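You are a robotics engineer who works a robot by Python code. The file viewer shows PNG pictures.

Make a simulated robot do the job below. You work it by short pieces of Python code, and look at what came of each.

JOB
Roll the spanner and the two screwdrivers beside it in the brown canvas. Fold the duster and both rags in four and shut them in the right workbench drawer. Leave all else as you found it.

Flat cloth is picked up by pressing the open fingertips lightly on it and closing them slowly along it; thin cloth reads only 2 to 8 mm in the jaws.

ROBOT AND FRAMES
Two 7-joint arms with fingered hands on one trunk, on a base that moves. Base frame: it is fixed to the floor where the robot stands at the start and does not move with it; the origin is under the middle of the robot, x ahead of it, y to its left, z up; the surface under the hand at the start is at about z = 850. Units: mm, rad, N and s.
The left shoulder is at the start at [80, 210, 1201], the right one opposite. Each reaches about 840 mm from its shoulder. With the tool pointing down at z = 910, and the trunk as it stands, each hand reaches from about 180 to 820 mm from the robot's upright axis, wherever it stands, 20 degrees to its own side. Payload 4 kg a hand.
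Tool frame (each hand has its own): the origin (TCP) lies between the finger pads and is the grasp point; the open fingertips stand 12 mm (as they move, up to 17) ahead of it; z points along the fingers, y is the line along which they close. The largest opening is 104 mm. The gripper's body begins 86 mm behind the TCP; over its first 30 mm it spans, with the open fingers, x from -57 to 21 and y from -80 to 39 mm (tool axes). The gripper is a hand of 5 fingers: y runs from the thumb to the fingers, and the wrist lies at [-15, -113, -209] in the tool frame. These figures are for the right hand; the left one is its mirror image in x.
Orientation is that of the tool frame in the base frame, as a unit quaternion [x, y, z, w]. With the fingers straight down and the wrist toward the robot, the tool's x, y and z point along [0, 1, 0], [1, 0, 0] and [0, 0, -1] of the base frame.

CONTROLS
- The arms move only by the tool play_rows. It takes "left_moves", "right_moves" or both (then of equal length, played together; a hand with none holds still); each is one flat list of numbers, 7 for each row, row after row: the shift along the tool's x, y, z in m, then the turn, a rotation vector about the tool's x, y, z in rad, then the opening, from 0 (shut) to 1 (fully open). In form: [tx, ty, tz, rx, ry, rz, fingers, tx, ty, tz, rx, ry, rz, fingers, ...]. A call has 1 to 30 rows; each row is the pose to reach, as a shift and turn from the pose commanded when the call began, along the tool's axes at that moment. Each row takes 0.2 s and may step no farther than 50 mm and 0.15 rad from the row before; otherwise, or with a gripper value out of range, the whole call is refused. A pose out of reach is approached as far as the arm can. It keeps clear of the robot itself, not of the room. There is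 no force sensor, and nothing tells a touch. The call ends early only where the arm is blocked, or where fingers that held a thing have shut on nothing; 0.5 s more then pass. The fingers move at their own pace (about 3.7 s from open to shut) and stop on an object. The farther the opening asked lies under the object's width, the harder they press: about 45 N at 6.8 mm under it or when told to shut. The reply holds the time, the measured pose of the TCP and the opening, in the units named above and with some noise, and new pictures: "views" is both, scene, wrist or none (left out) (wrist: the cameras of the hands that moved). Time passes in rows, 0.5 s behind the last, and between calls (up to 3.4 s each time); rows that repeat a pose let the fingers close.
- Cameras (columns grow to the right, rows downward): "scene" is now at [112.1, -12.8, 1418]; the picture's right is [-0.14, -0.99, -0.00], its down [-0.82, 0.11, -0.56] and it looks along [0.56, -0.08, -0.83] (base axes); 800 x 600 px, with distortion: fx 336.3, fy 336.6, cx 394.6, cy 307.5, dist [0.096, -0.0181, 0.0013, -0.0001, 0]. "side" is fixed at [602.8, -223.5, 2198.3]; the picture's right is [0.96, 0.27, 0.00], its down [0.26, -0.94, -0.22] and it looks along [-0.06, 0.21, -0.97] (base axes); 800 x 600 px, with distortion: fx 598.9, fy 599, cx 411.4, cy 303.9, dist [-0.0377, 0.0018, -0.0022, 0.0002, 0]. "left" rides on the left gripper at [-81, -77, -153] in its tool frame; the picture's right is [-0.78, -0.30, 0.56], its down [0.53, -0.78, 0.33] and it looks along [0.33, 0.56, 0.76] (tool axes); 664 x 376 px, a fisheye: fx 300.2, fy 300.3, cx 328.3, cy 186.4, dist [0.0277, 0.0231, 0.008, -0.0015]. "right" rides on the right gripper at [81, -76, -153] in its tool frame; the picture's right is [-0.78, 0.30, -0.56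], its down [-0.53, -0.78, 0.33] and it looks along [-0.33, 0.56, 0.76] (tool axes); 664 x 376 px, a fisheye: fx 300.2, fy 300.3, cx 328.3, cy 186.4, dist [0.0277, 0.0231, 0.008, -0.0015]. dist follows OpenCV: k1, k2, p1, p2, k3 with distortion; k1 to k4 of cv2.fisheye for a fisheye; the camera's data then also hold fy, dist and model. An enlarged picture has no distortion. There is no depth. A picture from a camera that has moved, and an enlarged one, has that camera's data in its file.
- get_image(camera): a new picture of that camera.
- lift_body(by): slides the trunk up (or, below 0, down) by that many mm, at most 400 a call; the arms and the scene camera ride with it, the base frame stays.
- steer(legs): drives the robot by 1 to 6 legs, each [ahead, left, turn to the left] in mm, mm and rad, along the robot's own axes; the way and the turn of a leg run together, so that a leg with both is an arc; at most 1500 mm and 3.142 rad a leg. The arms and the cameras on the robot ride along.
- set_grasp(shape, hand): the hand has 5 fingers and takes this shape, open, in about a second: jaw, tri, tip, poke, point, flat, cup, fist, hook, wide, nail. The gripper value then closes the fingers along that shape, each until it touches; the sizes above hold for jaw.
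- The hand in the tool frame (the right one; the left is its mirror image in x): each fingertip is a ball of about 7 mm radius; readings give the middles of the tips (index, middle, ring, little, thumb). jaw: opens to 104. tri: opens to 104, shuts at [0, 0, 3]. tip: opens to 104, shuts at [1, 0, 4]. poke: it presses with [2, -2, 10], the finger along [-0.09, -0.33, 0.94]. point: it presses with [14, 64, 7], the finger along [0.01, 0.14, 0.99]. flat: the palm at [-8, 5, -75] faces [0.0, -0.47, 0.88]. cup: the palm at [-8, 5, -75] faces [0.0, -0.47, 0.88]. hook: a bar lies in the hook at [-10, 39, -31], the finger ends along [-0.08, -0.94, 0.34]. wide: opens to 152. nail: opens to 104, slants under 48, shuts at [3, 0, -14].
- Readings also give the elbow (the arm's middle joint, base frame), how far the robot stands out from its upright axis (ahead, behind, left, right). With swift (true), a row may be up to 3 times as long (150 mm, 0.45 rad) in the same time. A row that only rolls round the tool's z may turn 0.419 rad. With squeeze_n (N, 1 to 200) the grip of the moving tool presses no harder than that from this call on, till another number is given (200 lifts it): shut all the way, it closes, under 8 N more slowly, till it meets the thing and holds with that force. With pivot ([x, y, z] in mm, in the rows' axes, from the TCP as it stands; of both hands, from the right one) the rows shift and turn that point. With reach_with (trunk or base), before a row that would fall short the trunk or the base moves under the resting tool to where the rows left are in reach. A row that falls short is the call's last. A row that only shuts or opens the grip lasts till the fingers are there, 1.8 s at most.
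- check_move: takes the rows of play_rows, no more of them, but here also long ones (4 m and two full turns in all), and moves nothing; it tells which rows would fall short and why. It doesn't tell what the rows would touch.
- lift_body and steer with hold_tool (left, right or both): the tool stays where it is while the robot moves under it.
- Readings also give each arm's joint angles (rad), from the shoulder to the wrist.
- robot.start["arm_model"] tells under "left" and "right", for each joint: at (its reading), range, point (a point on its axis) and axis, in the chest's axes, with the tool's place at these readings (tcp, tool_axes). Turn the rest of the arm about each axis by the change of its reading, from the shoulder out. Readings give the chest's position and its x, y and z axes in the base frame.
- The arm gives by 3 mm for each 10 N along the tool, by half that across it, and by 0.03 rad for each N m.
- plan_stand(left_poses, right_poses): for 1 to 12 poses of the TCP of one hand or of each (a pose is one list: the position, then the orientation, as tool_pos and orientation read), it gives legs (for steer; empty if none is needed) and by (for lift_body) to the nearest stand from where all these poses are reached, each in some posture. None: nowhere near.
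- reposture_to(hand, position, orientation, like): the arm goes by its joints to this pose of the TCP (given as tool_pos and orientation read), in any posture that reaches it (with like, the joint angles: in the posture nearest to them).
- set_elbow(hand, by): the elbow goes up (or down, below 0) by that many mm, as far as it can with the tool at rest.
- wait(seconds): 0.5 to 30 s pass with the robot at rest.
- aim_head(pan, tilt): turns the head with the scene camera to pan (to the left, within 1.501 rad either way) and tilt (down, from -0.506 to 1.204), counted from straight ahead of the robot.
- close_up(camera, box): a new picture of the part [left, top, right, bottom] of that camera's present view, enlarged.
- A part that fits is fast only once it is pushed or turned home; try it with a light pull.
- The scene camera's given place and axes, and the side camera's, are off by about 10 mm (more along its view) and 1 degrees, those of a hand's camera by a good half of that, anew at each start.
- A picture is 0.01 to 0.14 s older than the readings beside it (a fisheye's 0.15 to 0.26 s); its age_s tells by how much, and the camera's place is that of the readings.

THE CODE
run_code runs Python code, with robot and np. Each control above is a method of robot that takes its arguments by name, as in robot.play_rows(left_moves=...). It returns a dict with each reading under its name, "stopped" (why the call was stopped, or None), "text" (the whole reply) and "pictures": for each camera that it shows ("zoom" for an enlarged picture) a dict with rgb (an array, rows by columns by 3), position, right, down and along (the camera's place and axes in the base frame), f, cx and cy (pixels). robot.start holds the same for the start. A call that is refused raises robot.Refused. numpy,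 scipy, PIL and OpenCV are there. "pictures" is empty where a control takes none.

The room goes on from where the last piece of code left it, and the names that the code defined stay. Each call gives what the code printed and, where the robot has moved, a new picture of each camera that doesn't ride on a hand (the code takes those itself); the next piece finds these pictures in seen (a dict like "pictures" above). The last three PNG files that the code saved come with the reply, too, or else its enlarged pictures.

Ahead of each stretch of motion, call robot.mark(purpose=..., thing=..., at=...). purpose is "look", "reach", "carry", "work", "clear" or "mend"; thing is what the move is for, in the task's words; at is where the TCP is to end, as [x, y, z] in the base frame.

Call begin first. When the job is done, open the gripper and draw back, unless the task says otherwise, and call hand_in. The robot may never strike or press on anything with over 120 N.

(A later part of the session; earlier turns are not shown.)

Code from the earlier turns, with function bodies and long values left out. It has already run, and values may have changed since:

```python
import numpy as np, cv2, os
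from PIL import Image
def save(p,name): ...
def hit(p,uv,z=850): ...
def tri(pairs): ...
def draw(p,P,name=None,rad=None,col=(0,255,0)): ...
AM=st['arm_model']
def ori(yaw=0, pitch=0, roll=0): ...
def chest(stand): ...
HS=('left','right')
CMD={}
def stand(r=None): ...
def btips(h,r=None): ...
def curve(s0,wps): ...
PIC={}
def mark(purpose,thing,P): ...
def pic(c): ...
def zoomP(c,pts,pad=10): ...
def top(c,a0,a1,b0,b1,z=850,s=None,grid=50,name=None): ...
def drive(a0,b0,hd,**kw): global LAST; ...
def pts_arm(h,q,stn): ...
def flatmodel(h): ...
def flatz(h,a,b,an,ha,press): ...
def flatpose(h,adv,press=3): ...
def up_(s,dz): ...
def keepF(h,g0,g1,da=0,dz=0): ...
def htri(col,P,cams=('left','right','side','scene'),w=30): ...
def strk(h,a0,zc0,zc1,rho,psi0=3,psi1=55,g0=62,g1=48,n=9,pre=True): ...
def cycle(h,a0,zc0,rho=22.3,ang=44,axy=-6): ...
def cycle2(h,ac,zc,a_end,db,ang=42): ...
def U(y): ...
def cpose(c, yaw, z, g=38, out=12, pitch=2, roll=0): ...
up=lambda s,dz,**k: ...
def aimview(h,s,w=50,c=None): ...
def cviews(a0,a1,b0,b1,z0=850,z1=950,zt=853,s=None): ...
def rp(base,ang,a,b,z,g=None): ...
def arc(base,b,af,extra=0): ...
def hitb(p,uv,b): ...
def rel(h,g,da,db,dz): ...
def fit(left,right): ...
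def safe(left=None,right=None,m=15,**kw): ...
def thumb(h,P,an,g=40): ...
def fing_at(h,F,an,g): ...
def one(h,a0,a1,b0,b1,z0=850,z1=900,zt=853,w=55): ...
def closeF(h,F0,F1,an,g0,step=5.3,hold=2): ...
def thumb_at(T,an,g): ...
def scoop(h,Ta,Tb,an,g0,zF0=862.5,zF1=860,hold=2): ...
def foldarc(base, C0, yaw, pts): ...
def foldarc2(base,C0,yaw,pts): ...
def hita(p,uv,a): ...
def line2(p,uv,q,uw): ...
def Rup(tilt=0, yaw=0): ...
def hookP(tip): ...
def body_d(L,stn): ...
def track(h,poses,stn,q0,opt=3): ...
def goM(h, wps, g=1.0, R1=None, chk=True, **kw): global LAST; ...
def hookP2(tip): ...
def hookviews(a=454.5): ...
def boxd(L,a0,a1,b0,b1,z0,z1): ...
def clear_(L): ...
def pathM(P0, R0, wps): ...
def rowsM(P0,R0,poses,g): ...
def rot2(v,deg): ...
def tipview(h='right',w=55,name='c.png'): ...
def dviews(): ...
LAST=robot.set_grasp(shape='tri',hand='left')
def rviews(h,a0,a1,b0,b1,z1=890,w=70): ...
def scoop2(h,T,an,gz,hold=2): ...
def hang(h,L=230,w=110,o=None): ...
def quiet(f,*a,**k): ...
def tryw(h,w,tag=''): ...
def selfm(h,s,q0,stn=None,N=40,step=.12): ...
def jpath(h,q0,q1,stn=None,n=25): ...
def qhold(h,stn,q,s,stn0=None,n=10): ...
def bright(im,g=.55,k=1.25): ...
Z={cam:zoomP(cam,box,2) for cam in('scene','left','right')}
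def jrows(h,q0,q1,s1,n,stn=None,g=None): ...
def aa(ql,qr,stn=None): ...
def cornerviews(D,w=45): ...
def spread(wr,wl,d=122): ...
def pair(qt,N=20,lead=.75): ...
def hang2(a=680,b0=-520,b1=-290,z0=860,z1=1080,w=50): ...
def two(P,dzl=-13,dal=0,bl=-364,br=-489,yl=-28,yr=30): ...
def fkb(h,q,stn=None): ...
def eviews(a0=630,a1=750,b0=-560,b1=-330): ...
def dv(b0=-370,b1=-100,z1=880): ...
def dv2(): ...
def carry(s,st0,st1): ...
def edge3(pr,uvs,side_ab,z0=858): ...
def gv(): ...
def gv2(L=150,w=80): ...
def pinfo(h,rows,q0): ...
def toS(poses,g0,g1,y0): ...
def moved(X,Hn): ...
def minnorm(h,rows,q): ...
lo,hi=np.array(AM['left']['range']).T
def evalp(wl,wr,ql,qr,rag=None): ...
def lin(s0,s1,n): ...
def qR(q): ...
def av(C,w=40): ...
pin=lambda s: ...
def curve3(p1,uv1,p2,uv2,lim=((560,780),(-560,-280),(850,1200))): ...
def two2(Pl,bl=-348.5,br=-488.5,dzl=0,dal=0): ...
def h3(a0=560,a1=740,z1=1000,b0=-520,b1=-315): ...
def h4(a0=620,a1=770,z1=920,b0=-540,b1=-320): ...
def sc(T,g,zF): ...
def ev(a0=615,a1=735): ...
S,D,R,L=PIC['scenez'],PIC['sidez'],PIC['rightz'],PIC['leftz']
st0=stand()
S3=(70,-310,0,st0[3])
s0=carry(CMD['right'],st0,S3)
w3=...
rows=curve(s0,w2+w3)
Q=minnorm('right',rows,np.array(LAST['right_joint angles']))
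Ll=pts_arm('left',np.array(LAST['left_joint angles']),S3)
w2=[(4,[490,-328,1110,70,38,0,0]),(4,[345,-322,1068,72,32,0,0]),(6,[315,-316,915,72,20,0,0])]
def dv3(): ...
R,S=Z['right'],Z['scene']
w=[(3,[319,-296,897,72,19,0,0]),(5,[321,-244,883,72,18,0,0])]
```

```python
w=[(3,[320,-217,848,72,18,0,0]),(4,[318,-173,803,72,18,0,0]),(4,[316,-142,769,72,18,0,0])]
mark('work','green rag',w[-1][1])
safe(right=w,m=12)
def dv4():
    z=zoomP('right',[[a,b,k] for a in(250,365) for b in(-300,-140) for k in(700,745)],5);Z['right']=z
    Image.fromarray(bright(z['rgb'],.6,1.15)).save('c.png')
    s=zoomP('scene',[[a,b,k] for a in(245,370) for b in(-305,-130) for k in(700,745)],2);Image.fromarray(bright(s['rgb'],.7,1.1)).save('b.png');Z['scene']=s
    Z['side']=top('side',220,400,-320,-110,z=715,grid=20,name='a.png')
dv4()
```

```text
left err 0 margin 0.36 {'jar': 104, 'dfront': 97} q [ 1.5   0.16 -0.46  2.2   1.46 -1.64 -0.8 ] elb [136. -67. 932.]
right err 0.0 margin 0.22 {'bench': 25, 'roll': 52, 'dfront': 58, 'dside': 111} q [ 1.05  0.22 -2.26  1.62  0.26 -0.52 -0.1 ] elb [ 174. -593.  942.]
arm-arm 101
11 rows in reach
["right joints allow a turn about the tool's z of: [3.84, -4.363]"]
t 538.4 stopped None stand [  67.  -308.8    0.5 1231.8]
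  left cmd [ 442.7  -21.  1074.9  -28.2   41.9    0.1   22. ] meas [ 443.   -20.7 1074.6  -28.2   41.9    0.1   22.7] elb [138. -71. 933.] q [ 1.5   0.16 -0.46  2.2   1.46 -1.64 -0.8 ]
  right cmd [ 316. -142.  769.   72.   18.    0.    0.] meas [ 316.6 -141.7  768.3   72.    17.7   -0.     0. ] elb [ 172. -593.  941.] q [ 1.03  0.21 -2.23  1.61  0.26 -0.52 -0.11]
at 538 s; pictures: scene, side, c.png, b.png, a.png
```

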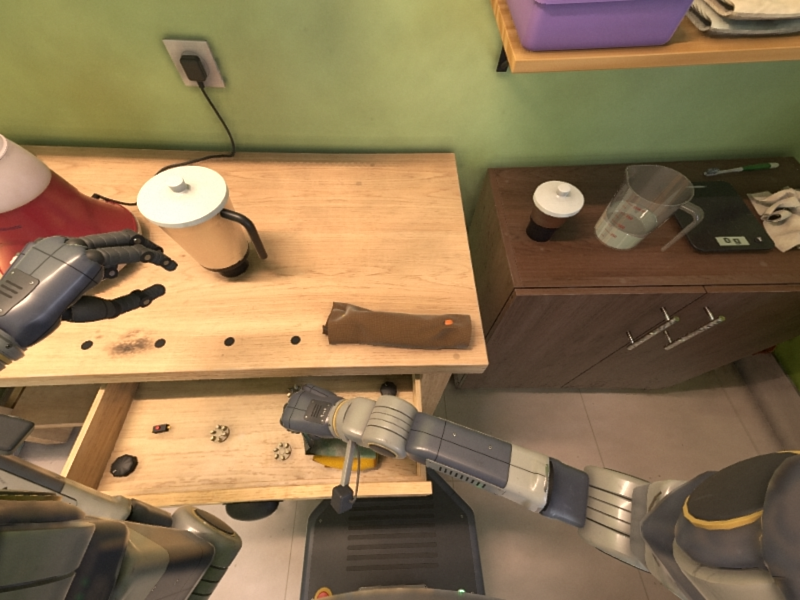

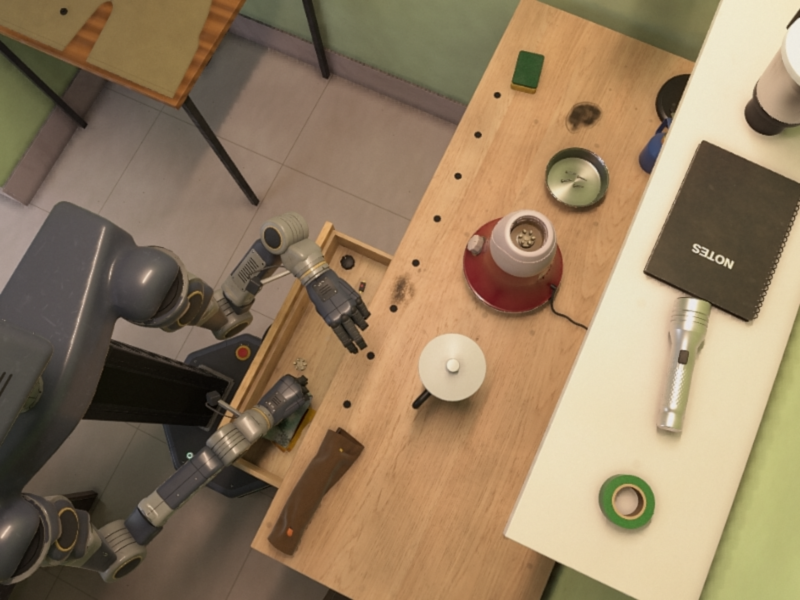

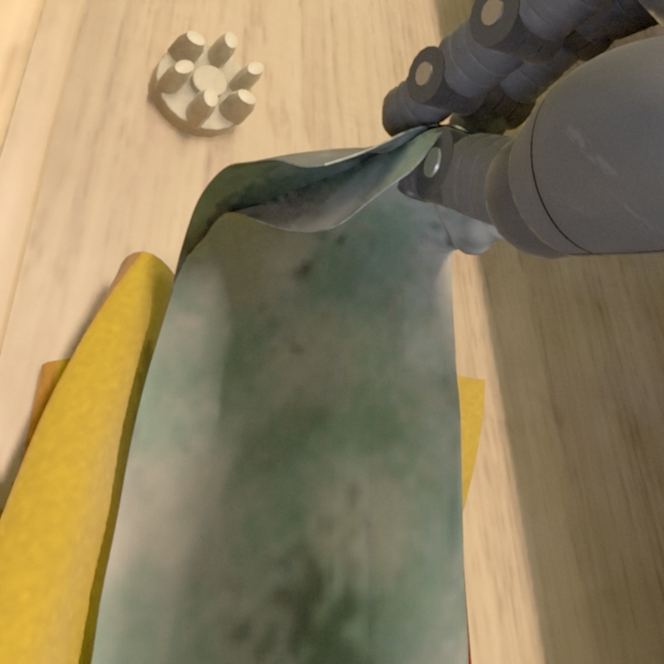

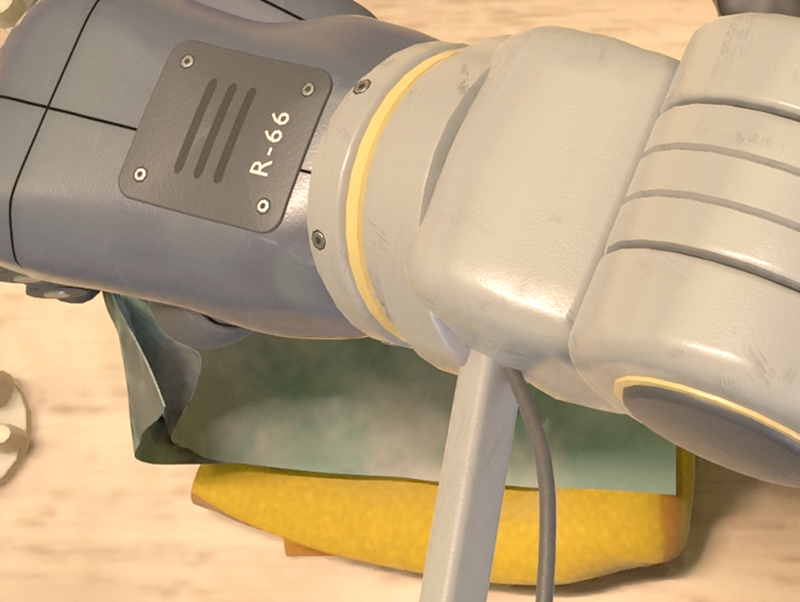

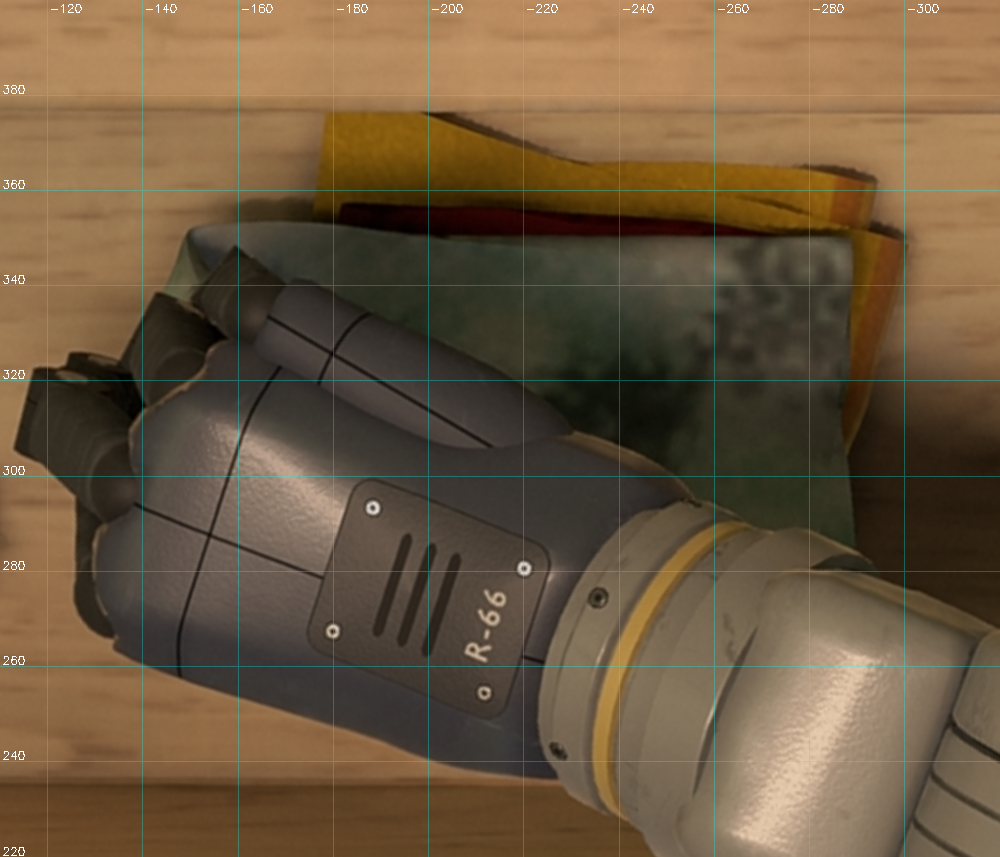

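```python
w=[(4,[315,-188,772,72,18,0,0]),(3,[313,-226,758,72,15,0,0]),(3,[311,-252,744,72,9,0,0])]
mark('work','green rag',w[-1][1])
safe(right=w,m=12)
def dv4():
    z=zoomP('right',[[a,b,k] for a in(255,360) for b in(-295,-175) for k in(705,750)],5);Z['right']=z
    Image.fromarray(bright(z['rgb'],.6,1.15)).save('c.png')
    s=zoomP('scene',[[a,b,k] for a in(245,370) for b in(-305,-150) for k in(700,745)],2);Image.fromarray(bright(s['rgb'],.7,1.1)).save('b.png');Z['scene']=s
    Z['side']=top('side',220,400,-320,-110,z=717,grid=20,name='a.png')
dv4()
```

```text
left err 0 margin 0.36 {'jar': 104, 'dfront': 98} q [ 1.5   0.16 -0.46  2.2   1.46 -1.64 -0.8 ] elb [136. -68. 933.]
right err 0.0 margin 0.1 {'bench': 26, 'roll': 57, 'dfront': 53, 'dside': 45} q [ 1.16  0.57 -2.45  1.77  0.31 -0.52  0.07] elb [ 207. -681.  988.]
arm-arm 108
10 rows in reach
["right joints allow a turn about the tool's z of: [0.175, -0.524]"]
t 540.8 stopped None stand [  67.1 -309.2    0.5 1231.4]
  left cmd [ 442.7  -21.  1074.9  -28.2   41.9    0.1   22. ] meas [ 442.9  -21.1 1074.8  -28.2   41.9    0.1   22.7] elb [137. -70. 932.] q [ 1.5   0.16 -0.46  2.2   1.46 -1.64 -0.8 ]
  right cmd [ 311. -252.  744.   72.    9.    0.    0.] meas [ 311.  -251.8  744.3   71.7    8.9    0.2    0. ] elb [ 204. -681.  984.] q [ 1.16  0.55 -2.45  1.77  0.3  -0.54  0.07]
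at 541 s; pictures: scene, side, c.png, b.png, a.png
```

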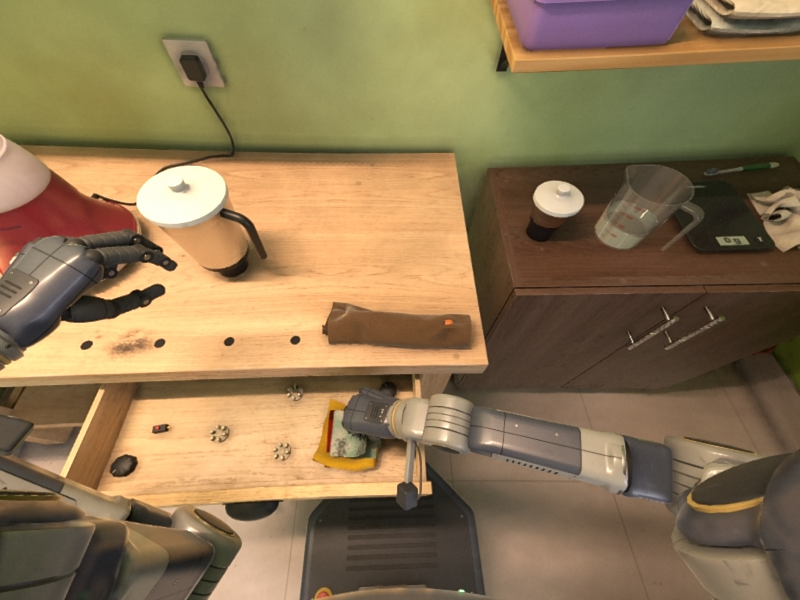

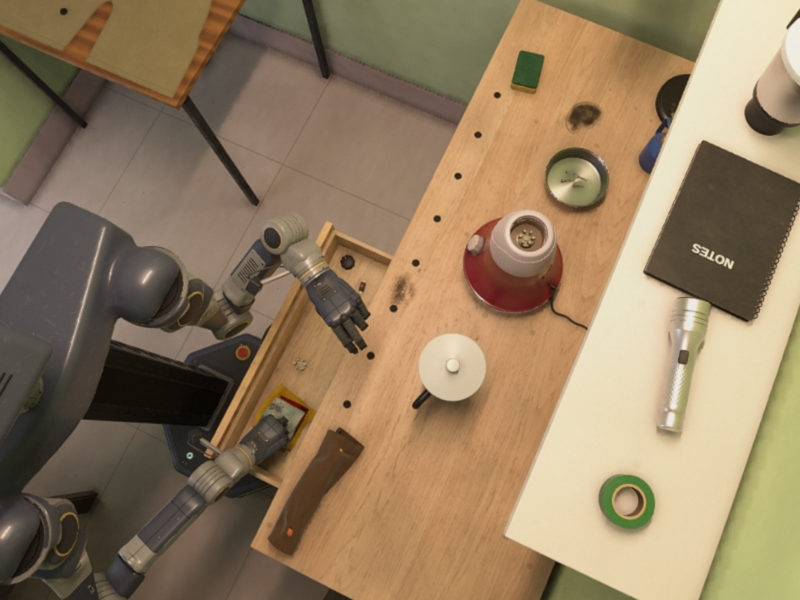

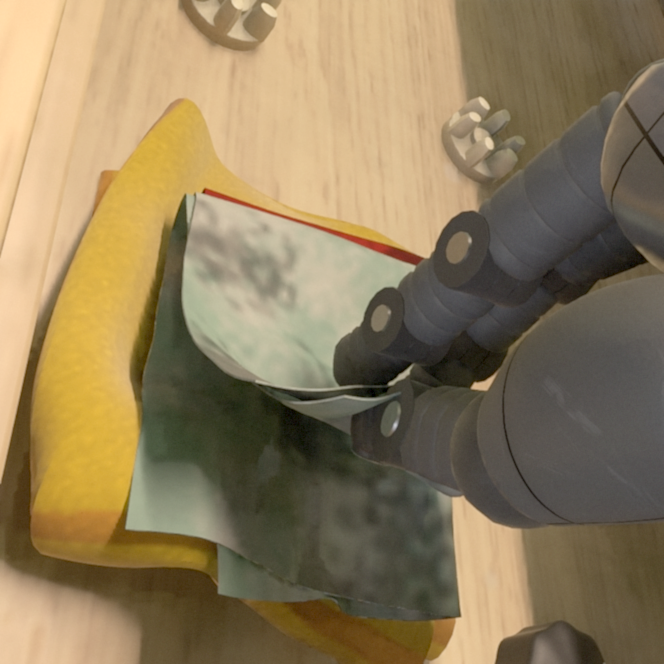

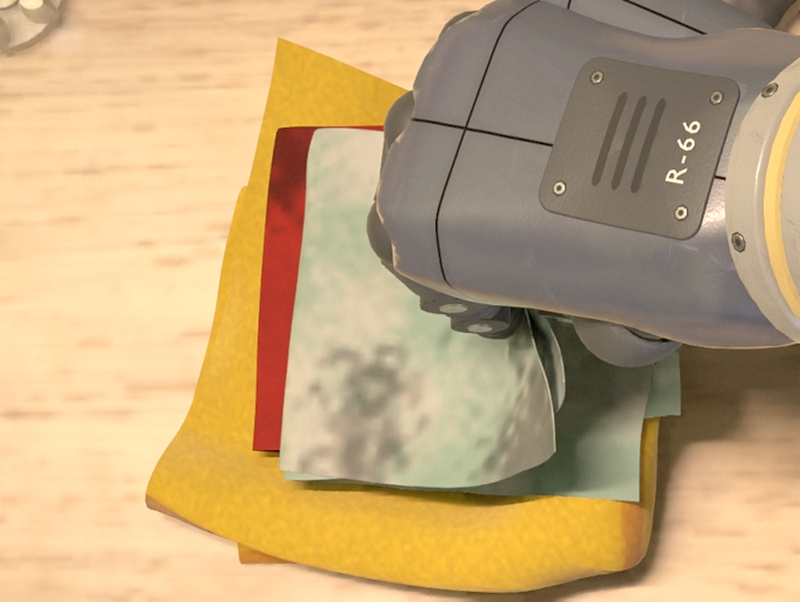

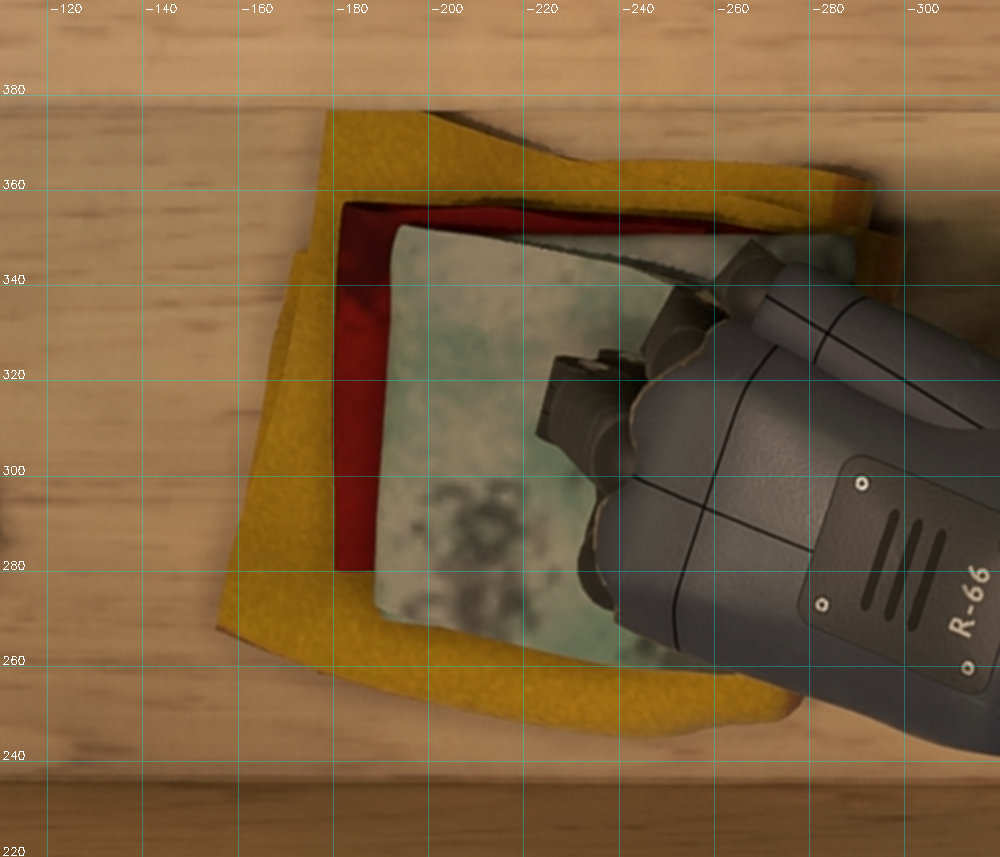

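```python
w=[(2,[315,-257,742,72,7,0,0]),(4,[314,-265,742,72,1,0,18]),(3,[312,-283,744,72,-9,0,20]),(2,[311,-293,751,72,-14,0,20]),(3,[310,-295,805,72,-10,0,20])]
mark('clear','green rag',w[-1][1])
safe(right=w,m=12)
dv4()
```

```text
left err 0 margin 0.36 {'jar': 104, 'dfront': 98} q [ 1.5   0.16 -0.46  2.2   1.46 -1.64 -0.8 ] elb [136. -68. 932.]
right err 0.0 margin 0.13 {'bench': 19, 'roll': 51, 'dfront': 55, 'dside': 22} q [ 0.97  0.52 -2.12  1.99  0.43 -1.22  0.02] elb [ 223. -657.  977.]
arm-arm 172
14 rows in reach
["right joints allow a turn about the tool's z of: [2.269, -3.665]"]
t 544.0 stopped None stand [  67.1 -309.     0.5 1231.1]
  left cmd [ 442.7  -21.  1074.9  -28.2   41.9    0.1   22. ] meas [ 443.   -21.  1074.7  -28.2   41.9    0.1   22.7] elb [137. -70. 932.] q [ 1.5   0.16 -0.46  2.2   1.46 -1.64 -0.8 ]
  right cmd [ 310. -295.  805.   72.  -10.    0.   20.] meas [ 309.4 -294.2  805.6   72.    -9.9   -0.    19.7] elb [ 214. -654.  971.] q [ 0.99  0.48 -2.12  2.    0.42 -1.24 -0.01]
at 544 s; pictures: scene, side, c.png, b.png, a.png
```

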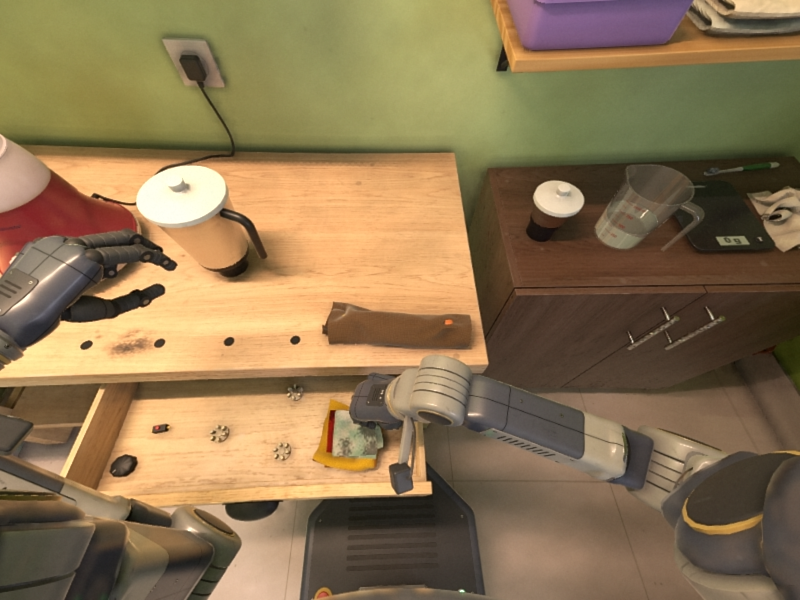

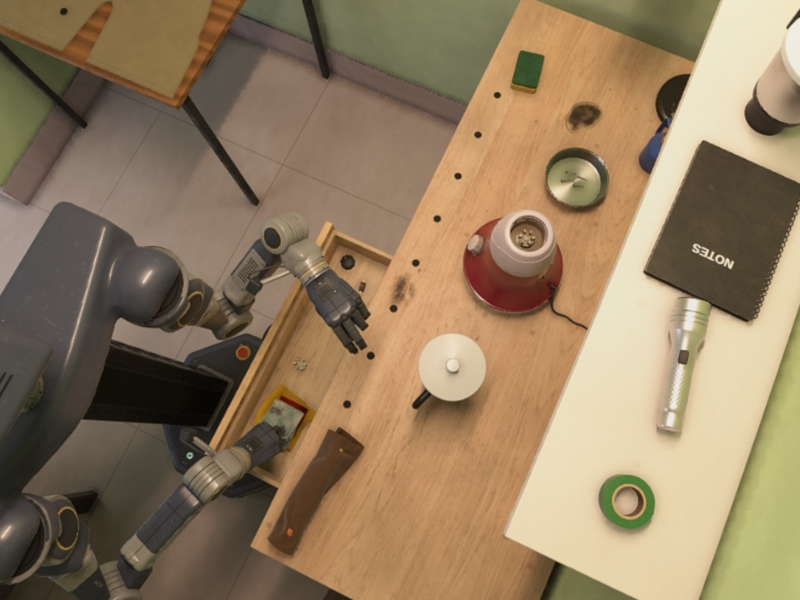

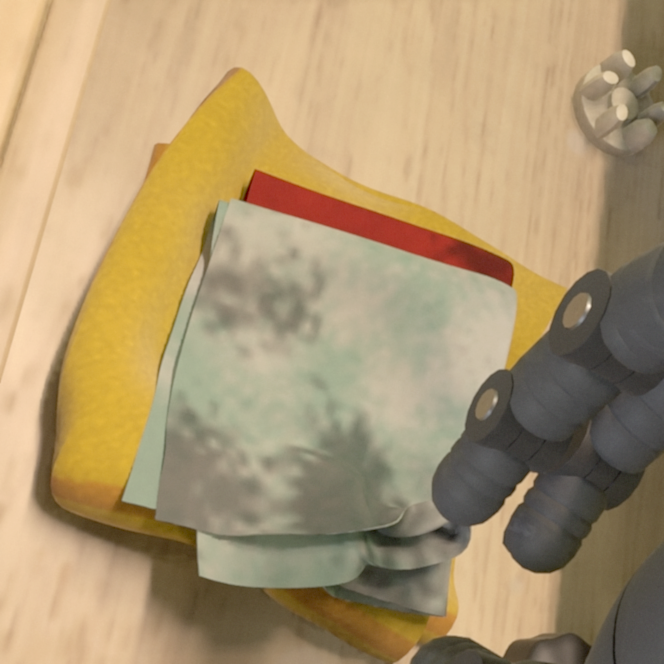

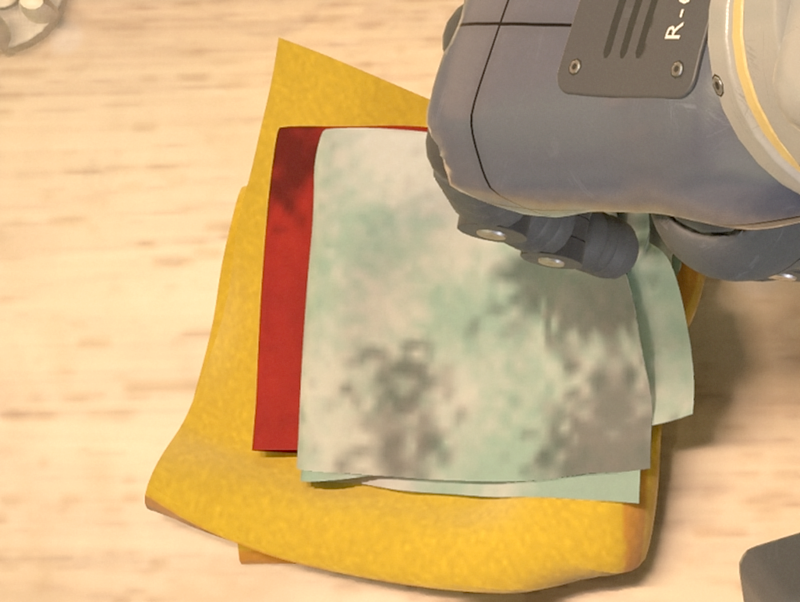

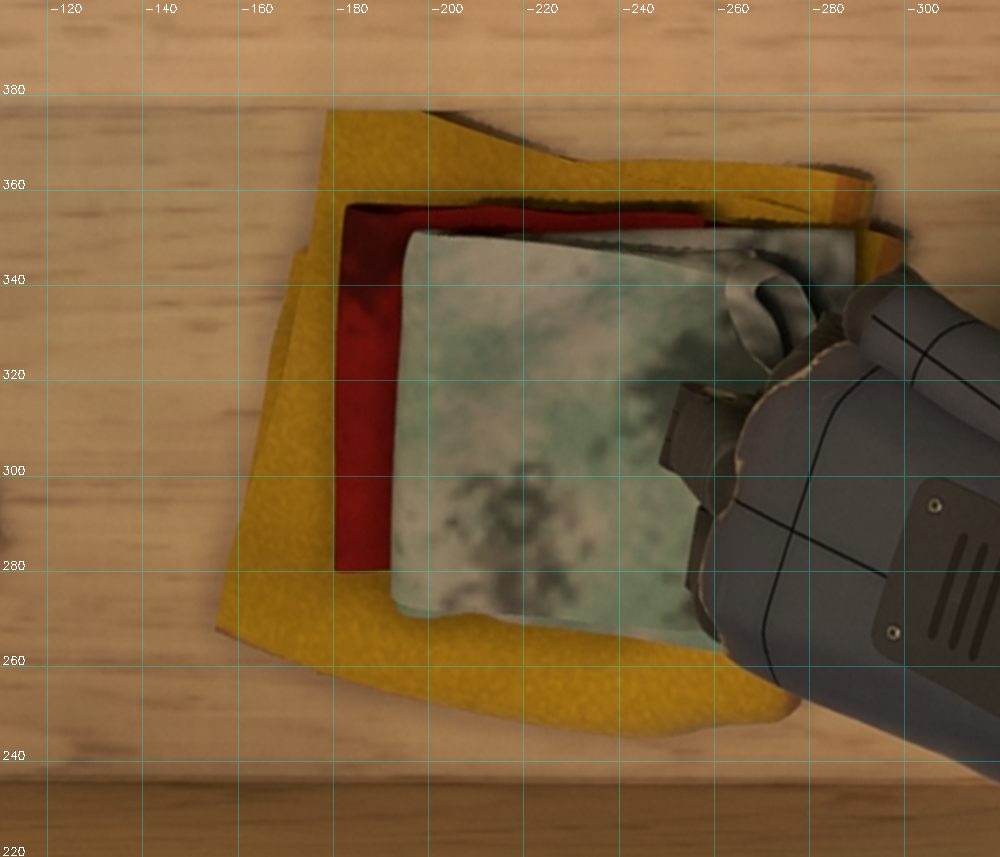

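```python
qLn=np.array(LAST['left_joint angles']);st0=stand()
def body_col(L,stn): return body_d(L,stn)
for a0,dz in[(-90,0),(-130,0),(-90,-120),(-130,-120),(-130,-200)]:
  stn=(a0,-309,0.5,st0[3]+dz);c,Rc=chest(stn);s0=carry(CMD['left'],st0,stn)
  for yaw,pt,bb in[(0,45,20),(-15,45,-150),(0,55,20),(-15,55,-150)]:
    w=[(5,[150,bb*.5,s0[2]-150,yaw*.5-12,pt,0,10]),(7,[165,bb,702,yaw,pt,0,0]),(12,[444,bb,702,yaw,pt,0,0])]
    rows=curve(s0,w);Q=minnorm('left',rows,qLn)
    if Q is None: print(a0,dz,yaw,pt,bb,'no');continue
    print(a0,dz,yaw,pt,bb,'margin',np.minimum(Q-lo,hi-Q).min().round(2),'body',int(min(body_d(pts_arm('left',q,stn),stn) for q in Q)),Q[11].round(2),Q[-1].round(2),pts_arm('left',Q[11],stn)[5,:3].round())
```

```text
-90 0 0 45 20 margin 0.05 body 69 [ 1.44 -0.29  0.25  1.15  1.44 -1.62 -2.3 ] [ 1.16  0.14 -0.83  0.84  2.5  -0.63 -2.55] [ -21. -202.  950.]
-90 0 -15 45 -150 no
-90 0 0 55 20 margin 0.05 body 72 [ 1.38 -0.19  0.36  0.91  1.5  -1.76 -2.43] [ 0.91  0.21 -0.63  0.57  2.78 -0.93 -2.78] [ -20. -173.  940.]
-90 0 -15 55 -150 no
-130 0 0 45 20 margin 0.05 body 78 [ 1.82 -0.3  -0.09  1.16  1.33 -1.59 -2.3 ] [ 0.9   0.27 -0.77  0.7   2.81 -0.59 -2.7 ] [ -28. -202.  951.]
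-130 0 -15 45 -150 no
-130 0 0 55 20 margin 0.05 body 81 [ 1.82 -0.2  -0.07  0.92  1.44 -1.71 -2.43] [ 0.59  0.34 -0.34  0.39  2.81 -0.95 -2.82] [ -35. -175.  941.]
-130 0 -15 55 -150 no
-90 -120 0 45 20 margin 0.05 body 61 [ 1.48 -0.47  0.22  1.69  1.49 -1.66 -1.94] [ 1.4  -0.07 -0.83  1.41  1.59 -0.57 -1.74] [ -21. -251.  853.]
-90 -120 -15 45 -150 margin 0.05 body 2 [ 1.43 -0.84  0.15  1.79  1.41 -1.74 -2.23] [ 1.82 -0.56 -1.02  1.47  1.16 -0.94 -1.93] [ -42. -333.  927.]
-90 -120 0 55 20 margin 0.05 body 66 [ 1.44 -0.43  0.27  1.52  1.64 -1.74 -2.04] [ 1.4  -0.06 -0.81  1.26  2.04 -0.69 -2.19] [ -26. -238.  846.]
-90 -120 -15 55 -150 margin 0.05 body 16 [ 1.35 -0.77  0.18  1.62  1.57 -1.81 -2.29] [ 1.82 -0.5  -0.99  1.33  1.47 -1.03 -2.17] [ -58. -315.  909.]
-130 -120 0 45 20 margin 0.05 body 71 [ 1.82 -0.48 -0.09  1.7   1.34 -1.67 -1.95] [ 1.53  0.2  -1.31  1.29  2.02 -0.28 -1.88] [ -16. -249.  855.]
-130 -120 -15 45 -150 margin 0.05 body 14 [ 1.63 -0.84 -0.01  1.8   1.26 -1.74 -2.23] [ 1.82 -0.18 -1.53  1.35  1.49 -0.52 -1.77] [ -39. -333.  926.]
-130 -120 0 55 20 margin 0.05 body 75 [ 1.82 -0.43 -0.06  1.53  1.49 -1.76 -2.04] [ 1.48  0.18 -1.26  1.15  2.64 -0.49 -2.5 ] [ -18. -236.  847.]
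-130 -120 -15 55 -150 no
-130 -200 0 45 20 margin 0.05 body 65 [ 1.82 -0.53 -0.1   1.99  1.36 -1.72 -1.7 ] [ 1.6   0.23 -1.36  1.56  1.15 -0.3  -0.94] [ -13. -261.  783.]
-130 -200 -15 45 -150 margin 0.05 body -2 [ 1.64 -0.98 -0.02  2.11  1.28 -1.8  -2.07] [ 1.82 -0.3  -1.47  1.62  1.01 -0.65 -1.35] [ -34. -356.  880.]
-130 -200 0 55 20 margin 0.05 body 67 [ 1.82 -0.51 -0.06  1.85  1.53 -1.77 -1.8 ] [ 1.67  0.14 -1.35  1.46  2.02 -0.36 -1.89] [ -13. -256.  779.]
-130 -200 -15 55 -150 margin 0.05 body 0 [ 1.57 -0.9   0.02  1.95  1.47 -1.85 -2.1 ] [ 1.82 -0.41 -1.29  1.52  1.39 -0.77 -1.83] [ -50. -344.  861.]
at 544 s; pictures: none, as the robot has not moved
```

```python
save(pic('scene'),'s.png');save(pic('side'),'d.png')
print(stand()); print({h:AM[h]['range'] for h in HS})
print(LAST['text'])
```

```text
(np.float64(67.14663652674076), np.float64(-309.03685735385307), np.float64(0.5215622861530327), np.float64(1231.1))
{'left': [[-1.8675, 1.8675], [-1.15192, 2.16421], [-2.56563, 2.56563], [0.03491, 2.56563], [-2.86234, 2.86234], [-2.00713, 2.00713], [-3.00197, 3.00197]], 'right': [[-1.8675, 1.8675], [-1.15192, 2.16421], [-2.56563, 2.56563], [0.03491, 2.56563], [-2.86234, 2.86234], [-2.00713, 2.00713], [-3.00197, 3.00197]]}
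t: 544.0
left_tool_pos: [434.4, -89.2, 1074.7]
left_orientation: [0.836, 0.416, 0.16, 0.32]
left_grip_width: 22.7
left_shape: tri
left_fingertips: [[-9.1, 18.5, 3.9], [8.2, 18.4, 3.4], [25.2, -6.7, -55.2], [35.3, -9.0, -61.7], [-0.1, -18.7, 2.7]]
left_joint angles: [1.503, 0.157, -0.457, 2.203, 1.464, -1.639, -0.801]
left_elbow: [125.0, -90.0, 932.0]
right_tool_pos: [260.2, -338.5, 805.6]
right_orientation: [0.232, 0.969, -0.084, -0.02]
right_grip_width: 19.7
right_shape: tri
right_fingertips: [[8.7, 17.5, 4.3], [-8.9, 16.5, 4.1], [-24.6, -6.9, -56.0], [-37.0, -8.3, -62.2], [-0.1, -16.7, 3.1]]
right_joint angles: [0.993, 0.485, -2.122, 1.997, 0.415, -1.239, -0.007]
right_elbow: [110.0, -679.0, 971.0]
right joints allow a turn about the tool's z of: [2.269, -3.665]
trunk travel left (down, up): [-607.0, 233.0]
robot x, y, heading: [15.4, -316.0, -0.146]
stands out: [410.0, 270.0, 470.0, 410.0]
chest position: [18.6, -315.7, 1231.1]
chest axes: [[0.9885, -0.1512, -0.0014], [0.1512, 0.9885, -0.0005], [0.0014, 0.0003, 1.0]]
head pan, tilt: [-0.002, 1.051]
at 544 s; pictures: s.png, d.png
```

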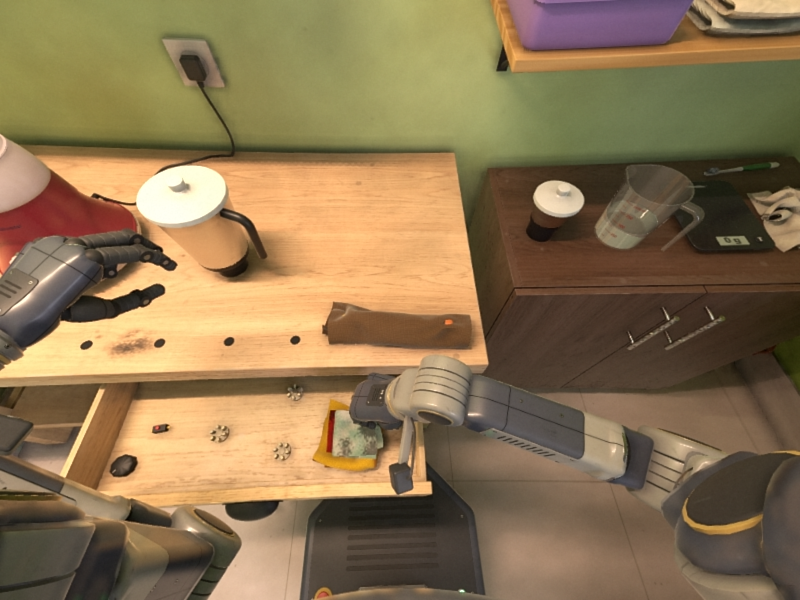

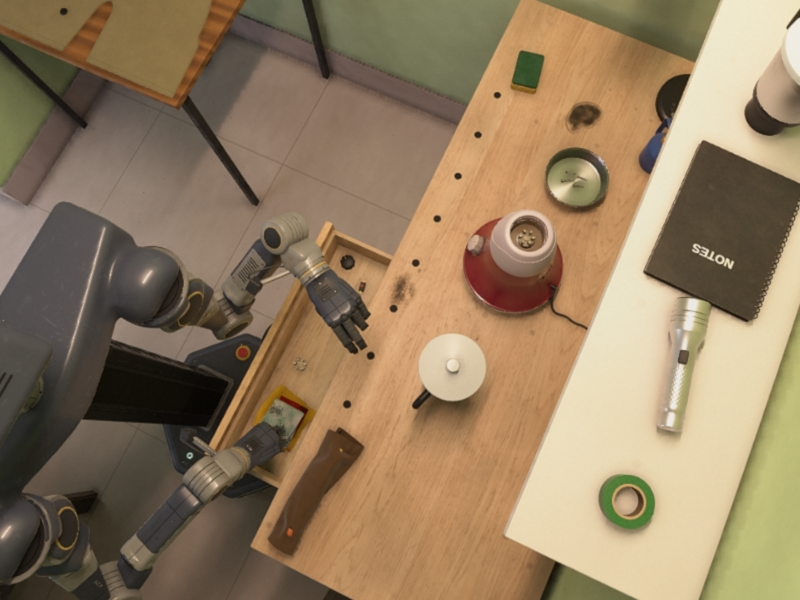

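```python
lo,hi=np.array(AM['right']['range']).T
st0=stand();q_now=np.array(LAST['right_joint angles'])
res=[]
import itertools
up=np.array([300,-295,900,60,0,0,12.])
c,Rc=chest(st0)
Q=minnorm('right',curve(CMD['right'],[(3,[310,-295,860,72,-10,0,20]),(3,up)]),q_now);qu=Q[-1];print(qu.round(2))
for a0,b0,dz,yaw,pit in itertools.product([-60,-100,-140],[-309,-200,-100],[0,-100,-180],[0,20,35],[45,58]):
    st1=(a0,b0,0.5,st0[3]+dz)
    s1=carry(up,st0,(a0,b0,.5,st0[3]))
    c,Rc=chest(st1)
    s1b=carry(up,st0,st1)
    pre=np.array([160,-160,705,yaw,pit,0,0.]);end=pre.copy();end[0]=446
    rows=np.vstack([curve(s1b,[(10,pre)]),curve(pre,[(12,end)])])
    Q=minnorm('right',rows,qu)
    if Q is None: continue
    mg=np.minimum(Q-lo,hi-Q).min();bd=min(body_d(pts_arm('right',q,st1),st1) for q in Q[5:])
    res.append((round(mg,2),int(bd),a0,b0,dz,yaw,pit,Q[9].round(2),Q[-1].round(2)))
res.sort(key=lambda t:-min(t[0],.4)-min(t[1],80)/200)
for r_ in res[:40]: print(r_)
print(len(res))
```

```text
[ 1.13  0.5  -2.2   2.33  0.27 -1.35  0.27]
(np.float64(0.05), 111, -100, -309, 0, 35, 45, array([-0.03,  0.28, -2.08,  1.01, -1.3 , -1.29,  2.24]), array([-0.34,  0.7 , -1.86,  0.37, -1.28, -0.81,  2.86]))
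(np.float64(0.05), 81, -100, -309, -100, 20, 45, array([ 0.64,  0.04, -2.35,  1.33, -1.46, -1.33,  1.81]), array([ 1.82, -0.42, -2.23,  0.95, -2.59, -0.3 ,  2.3 ]))
(np.float64(0.05), 111, -100, -309, -100, 35, 45, array([ 0.52,  0.31, -2.41,  1.47, -1.32, -1.22,  1.87]), array([ 0.11,  0.66, -1.62,  1.  , -1.32, -0.59,  2.23]))
(np.float64(0.05), 92, -100, -309, -180, 35, 45, array([ 0.71,  0.31, -2.49,  1.76, -1.26, -1.19,  1.58]), array([ 0.2 ,  0.52, -1.31,  1.3 , -0.97, -0.41,  1.53]))
(np.float64(0.05), 104, -100, -309, -180, 35, 58, array([ 0.35,  0.41, -2.37,  1.59, -1.41, -1.42,  1.86]), array([ 0.17,  0.81, -1.85,  1.15, -1.29, -0.86,  2.34]))
(np.float64(0.05), 127, -140, -309, -100, 35, 45, array([ 0.77,  0.28, -2.43,  1.46, -1.41, -1.  ,  1.86]), array([-0.  ,  0.63, -1.32,  0.84, -1.6 , -0.43,  2.38]))
(np.float64(0.05), 144, -140, -309, -100, 35, 58, array([ 0.12,  0.45, -2.25,  1.25, -1.35, -1.43,  2.17]), array([-0.16,  0.82, -1.95,  0.6 , -1.31, -0.96,  2.81]))
(np.float64(0.05), 128, -140, -309, -180, 35, 58, array([ 0.61,  0.37, -2.39,  1.58, -1.52, -1.18,  1.89]), array([ 0.13,  0.73, -1.59,  1.01, -1.54, -0.67,  2.44]))
(np.float64(0.05), 102, -140, -200, -100, 0, 45, array([ 0.02,  0.41, -2.16,  1.43, -0.88, -1.96,  2.03]), array([ 0.  ,  0.8 , -1.85,  0.98, -0.63, -1.25,  2.14]))
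(np.float64(0.05), 84, -140, -200, -180, 0, 45, array([ 0.44,  0.28, -2.28,  1.71, -1.2 , -1.85,  1.66]), array([ 0.15,  0.62, -1.44,  1.28, -0.87, -1.14,  1.69]))
(np.float64(0.05), 74, -100, -309, -180, 20, 45, array([ 0.73,  0.06, -2.44,  1.62, -1.39, -1.37,  1.54]), array([ 1.64, -0.47, -2.05,  1.25, -1.61, -0.16,  1.22]))
(np.float64(0.05), 72, -100, -309, -180, 20, 58, array([ 0.44,  0.08, -2.23,  1.44, -1.61, -1.45,  1.76]), array([ 1.75, -0.37, -2.25,  1.1 , -2.72, -0.4 ,  2.45]))
(np.float64(0.05), 71, -60, -309, -100, 35, 45, array([ 0.31,  0.31, -2.38,  1.47, -1.26, -1.39,  1.88]), array([ 0.16,  0.71, -1.85,  1.13, -1.14, -0.76,  2.18]))
(np.float64(0.05), 71, -60, -309, -180, 35, 45, array([ 0.49,  0.3 , -2.45,  1.75, -1.25, -1.37,  1.6 ]), array([ 0.31,  0.62, -1.65,  1.41, -0.94, -0.62,  1.68]))
(np.float64(0.05), 69, -140, -309, -180, 20, 45, array([ 0.89,  0.07, -2.46,  1.62, -1.38, -1.23,  1.52]), array([ 1.82, -0.56, -2.09,  1.13, -1.83, -0.07,  1.36]))
(np.float64(0.05), 64, -60, -309, -180, 35, 58, array([ 0.11,  0.41, -2.33,  1.58, -1.35, -1.6 ,  1.84]), array([ 0.16,  0.88, -2.04,  1.27, -1.14, -1.04,  2.29]))
(np.float64(0.05), 62, -100, -200, -180, 0, 45, array([ 0.38,  0.23, -2.33,  1.7 , -1.24, -1.96,  1.66]), array([ 0.23,  0.56, -1.55,  1.39, -0.91, -1.22,  1.67]))
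(np.float64(0.05), 59, -100, -309, -180, 0, 45, array([ 0.88, -0.27, -2.42,  1.35, -1.61, -1.57,  1.59]), array([ 1.74, -0.55, -2.34,  1.04, -1.88, -0.73,  1.59]))
(np.float64(0.05), 57, -140, -309, -180, 0, 45, array([ 1.  , -0.26, -2.43,  1.36, -1.6 , -1.46,  1.57]), array([ 1.82, -0.69, -2.17,  0.91, -2.17, -0.6 ,  1.7 ]))
(np.float64(0.05), 52, -100, -309, -100, 0, 45, array([ 0.89, -0.3 , -2.34,  1.06, -1.67, -1.51,  1.86]), array([ 1.82, -0.61, -2.22,  0.7 , -2.34, -0.76,  2.03]))
(np.float64(0.05), 47, -100, -309, -180, 0, 58, array([ 0.81, -0.3 , -2.3 ,  1.16, -1.88, -1.58,  1.77]), array([ 1.77, -0.54, -2.35,  0.86, -2.35, -0.85,  2.04]))
(np.float64(0.05), 41, -60, -309, -100, 20, 45, array([ 0.45,  0.01, -2.27,  1.31, -1.45, -1.45,  1.82]), array([ 1.58, -0.34, -2.12,  1.07, -2.33, -0.35,  2.1 ]))
(np.float64(0.05), 41, -60, -309, -180, 20, 45, array([ 0.59,  0.03, -2.43,  1.6 , -1.41, -1.5 ,  1.56]), array([ 1.42, -0.38, -1.96,  1.36, -1.58, -0.27,  1.26]))
(np.float64(0.05), 32, -60, -309, -100, 20, 58, array([ 0.15, -0.14, -1.8 ,  1.08, -1.89, -1.43,  2.05]), array([ 1.73, -0.33, -2.28,  0.85, -2.81, -0.68,  2.61]))
(np.float64(0.05), 32, -60, -309, -180, 20, 58, array([ 0.33,  0.03, -2.21,  1.42, -1.63, -1.56,  1.75]), array([-0.01,  0.39, -1.31,  1.21, -1.49, -0.91,  1.95]))
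(np.float64(0.05), 27, -60, -309, -180, 0, 45, array([ 0.78, -0.3 , -2.42,  1.32, -1.62, -1.67,  1.61]), array([ 1.59, -0.49, -2.3 ,  1.14, -1.82, -0.81,  1.56]))
(np.float64(0.05), 26, -60, -309, -100, 0, 45, array([ 0.8 , -0.33, -2.33,  1.03, -1.66, -1.6 ,  1.88]), array([ 1.7 , -0.5 , -2.33,  0.83, -2.08, -0.84,  1.93]))
(np.float64(0.05), 17, -60, -309, -180, 0, 58, array([ 0.72, -0.34, -2.3 ,  1.13, -1.89, -1.68,  1.77]), array([ 1.6 , -0.47, -2.29,  0.97, -2.26, -0.91,  1.98]))
(np.float64(0.05), 14, -60, -309, -100, 0, 58, array([ 0.82, -0.43, -2.18,  0.75, -2.03, -1.66,  2.09]), array([ 1.8 , -0.55, -2.34,  0.54, -2.52, -1.07,  2.3 ]))
29
at 544 s; pictures: none, as the robot has not moved
```

```python
p=PIC['side']
for nm,u,z in [('leg foot',(255,203),0),('table corner',(180,107),750),('bar end',(95,497),0),('bar',(45,505),0),('leg2',(84,125),0),('wall',(5,195),0)]:
    try: print(nm,np.round(hit(p,u,z)))
    except Exception as e: print(nm,e)
z=robot.close_up(camera='side',box=[0,380,300,600])['pictures']['zoom'];save(z,'z.png')
res=[]
def tipTCP(tip,yaw,pit,off=(0,59,3)):
    return np.array(tip)-ori(yaw,pit,0)@np.array(off)
for a0,b0,dz,yaw,pit in itertools.product([-70,-100,-130],[-309,-240],[0,-80,-150],[15,25,35],[45,55]):
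    st1=(a0,b0,0.5,st0[3]+dz);c,Rc=chest(st1)
    s1b=carry(up,st0,st1)
    pre=np.array([*tipTCP([170,-175,725],yaw,pit),yaw,pit,0,104.]);end=pre.copy();end[0]+=282
    rows=np.vstack([curve(s1b,[(10,pre)]),curve(pre,[(12,end)])])
    mm,bd,Q=track('right',[(s[:3],ori(*s[3:6])) for s in rows],st1,qu,opt=1)
    if mm<0: continue
    Q=np.array(Q);res.append((round(mm,2),int(bd),a0,b0,dz,yaw,pit,round(float(np.abs(np.diff(Q,axis=0)).max()),2),Q[9].round(2).tolist(),Q[-1].round(2).tolist()))
res.sort(key=lambda t:-min(t[0],.3)-min(t[1],80)/200)
for r_ in res[:30]: print(r_)
print(len(res))
```

```text
leg foot [[-329.  415.    0.]]
table corner [[-319.  387.  750.]]
bar end [[-329. -810.    0.]]
bar [[-481. -915.    0.]]
leg2 [[-1139.   423.     0.]]
wall [[-1272.    25.     0.]]
(np.float64(0.05), 86, -130, -309, -80, 25, 45, 0.53, [0.01, 0.4, -2.25, 1.31, -1.04, -1.6, 2.08], [0.02, 0.72, -1.87, 0.9, -1.05, -0.9, 2.33])
(np.float64(0.06), 78, -130, -309, -150, 25, 45, 0.43, [0.21, 0.42, -2.32, 1.59, -1.1, -1.6, 1.84], [0.19, 0.77, -1.85, 1.21, -0.92, -0.89, 2.04])
(np.float64(0.07), 71, -130, -309, -150, 15, 45, 0.38, [0.28, 0.13, -2.13, 1.47, -1.31, -1.56, 1.75], [0.01, 0.53, -1.41, 1.14, -1.05, -0.94, 1.83])
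(np.float64(0.06), 71, -130, -309, -80, 15, 45, 0.43, [0.14, 0.04, -1.91, 1.18, -1.42, -1.46, 1.96], [-0.17, 0.52, -1.35, 0.83, -1.21, -0.93, 2.13])
(np.float64(0.06), 70, -130, -309, -150, 15, 55, 0.46, [0.08, 0.12, -1.95, 1.28, -1.48, -1.6, 1.9], [-0.08, 0.56, -1.47, 0.95, -1.27, -1.05, 2.14])
(np.float64(0.05), 71, -130, -309, 0, 15, 45, 0.63, [-0.9, 0.25, -1.28, 0.75, -1.06, -1.57, 2.31], [-0.68, 0.61, -1.25, 0.16, -1.22, -0.93, 2.64])
(np.float64(0.05), 70, -130, -309, -80, 15, 55, 0.61, [-0.62, 0.17, -1.4, 0.94, -1.35, -1.65, 2.16], [-0.39, 0.55, -1.28, 0.53, -1.4, -1.07, 2.46])
(np.float64(0.06), 59, -100, -309, -150, 25, 45, 0.45, [0.1, 0.39, -2.3, 1.58, -1.1, -1.7, 1.84], [0.22, 0.76, -1.92, 1.29, -0.91, -0.97, 2.01])
(np.float64(0.07), 41, -100, -309, -150, 15, 45, 0.38, [0.17, 0.09, -2.1, 1.45, -1.33, -1.63, 1.75], [0.06, 0.51, -1.52, 1.22, -1.04, -1.02, 1.82])
(np.float64(0.06), 41, -100, -309, -80, 15, 45, 0.49, [0.04, -0.03, -1.83, 1.17, -1.48, -1.49, 1.96], [-0.11, 0.5, -1.47, 0.92, -1.16, -1.01, 2.1])
(np.float64(0.06), 40, -100, -309, -150, 15, 55, 0.53, [0.01, 0.05, -1.91, 1.26, -1.53, -1.63, 1.89], [-0.04, 0.51, -1.53, 1.03, -1.28, -1.11, 2.1])
(np.float64(0.06), 29, -70, -309, -150, 25, 45, 0.46, [0.02, 0.32, -2.28, 1.55, -1.13, -1.76, 1.83], [0.25, 0.73, -1.98, 1.36, -0.92, -1.05, 1.98])
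(np.float64(0.07), 11, -70, -309, -150, 15, 45, 0.43, [0.09, 0.03, -2.05, 1.42, -1.38, -1.68, 1.75], [0.1, 0.48, -1.62, 1.29, -1.05, -1.1, 1.8])
(np.float64(0.06), 11, -70, -309, -80, 15, 45, 0.56, [0.04, -0.12, -1.8, 1.14, -1.57, -1.5, 1.97], [-0.07, 0.46, -1.56, 0.99, -1.15, -1.08, 2.07])
(np.float64(0.06), 10, -70, -309, -150, 15, 55, 0.59, [0.01, -0.05, -1.88, 1.24, -1.63, -1.64, 1.89], [0.0, 0.47, -1.6, 1.1, -1.29, -1.17, 2.06])
15
at 544 s; pictures: z.png
```

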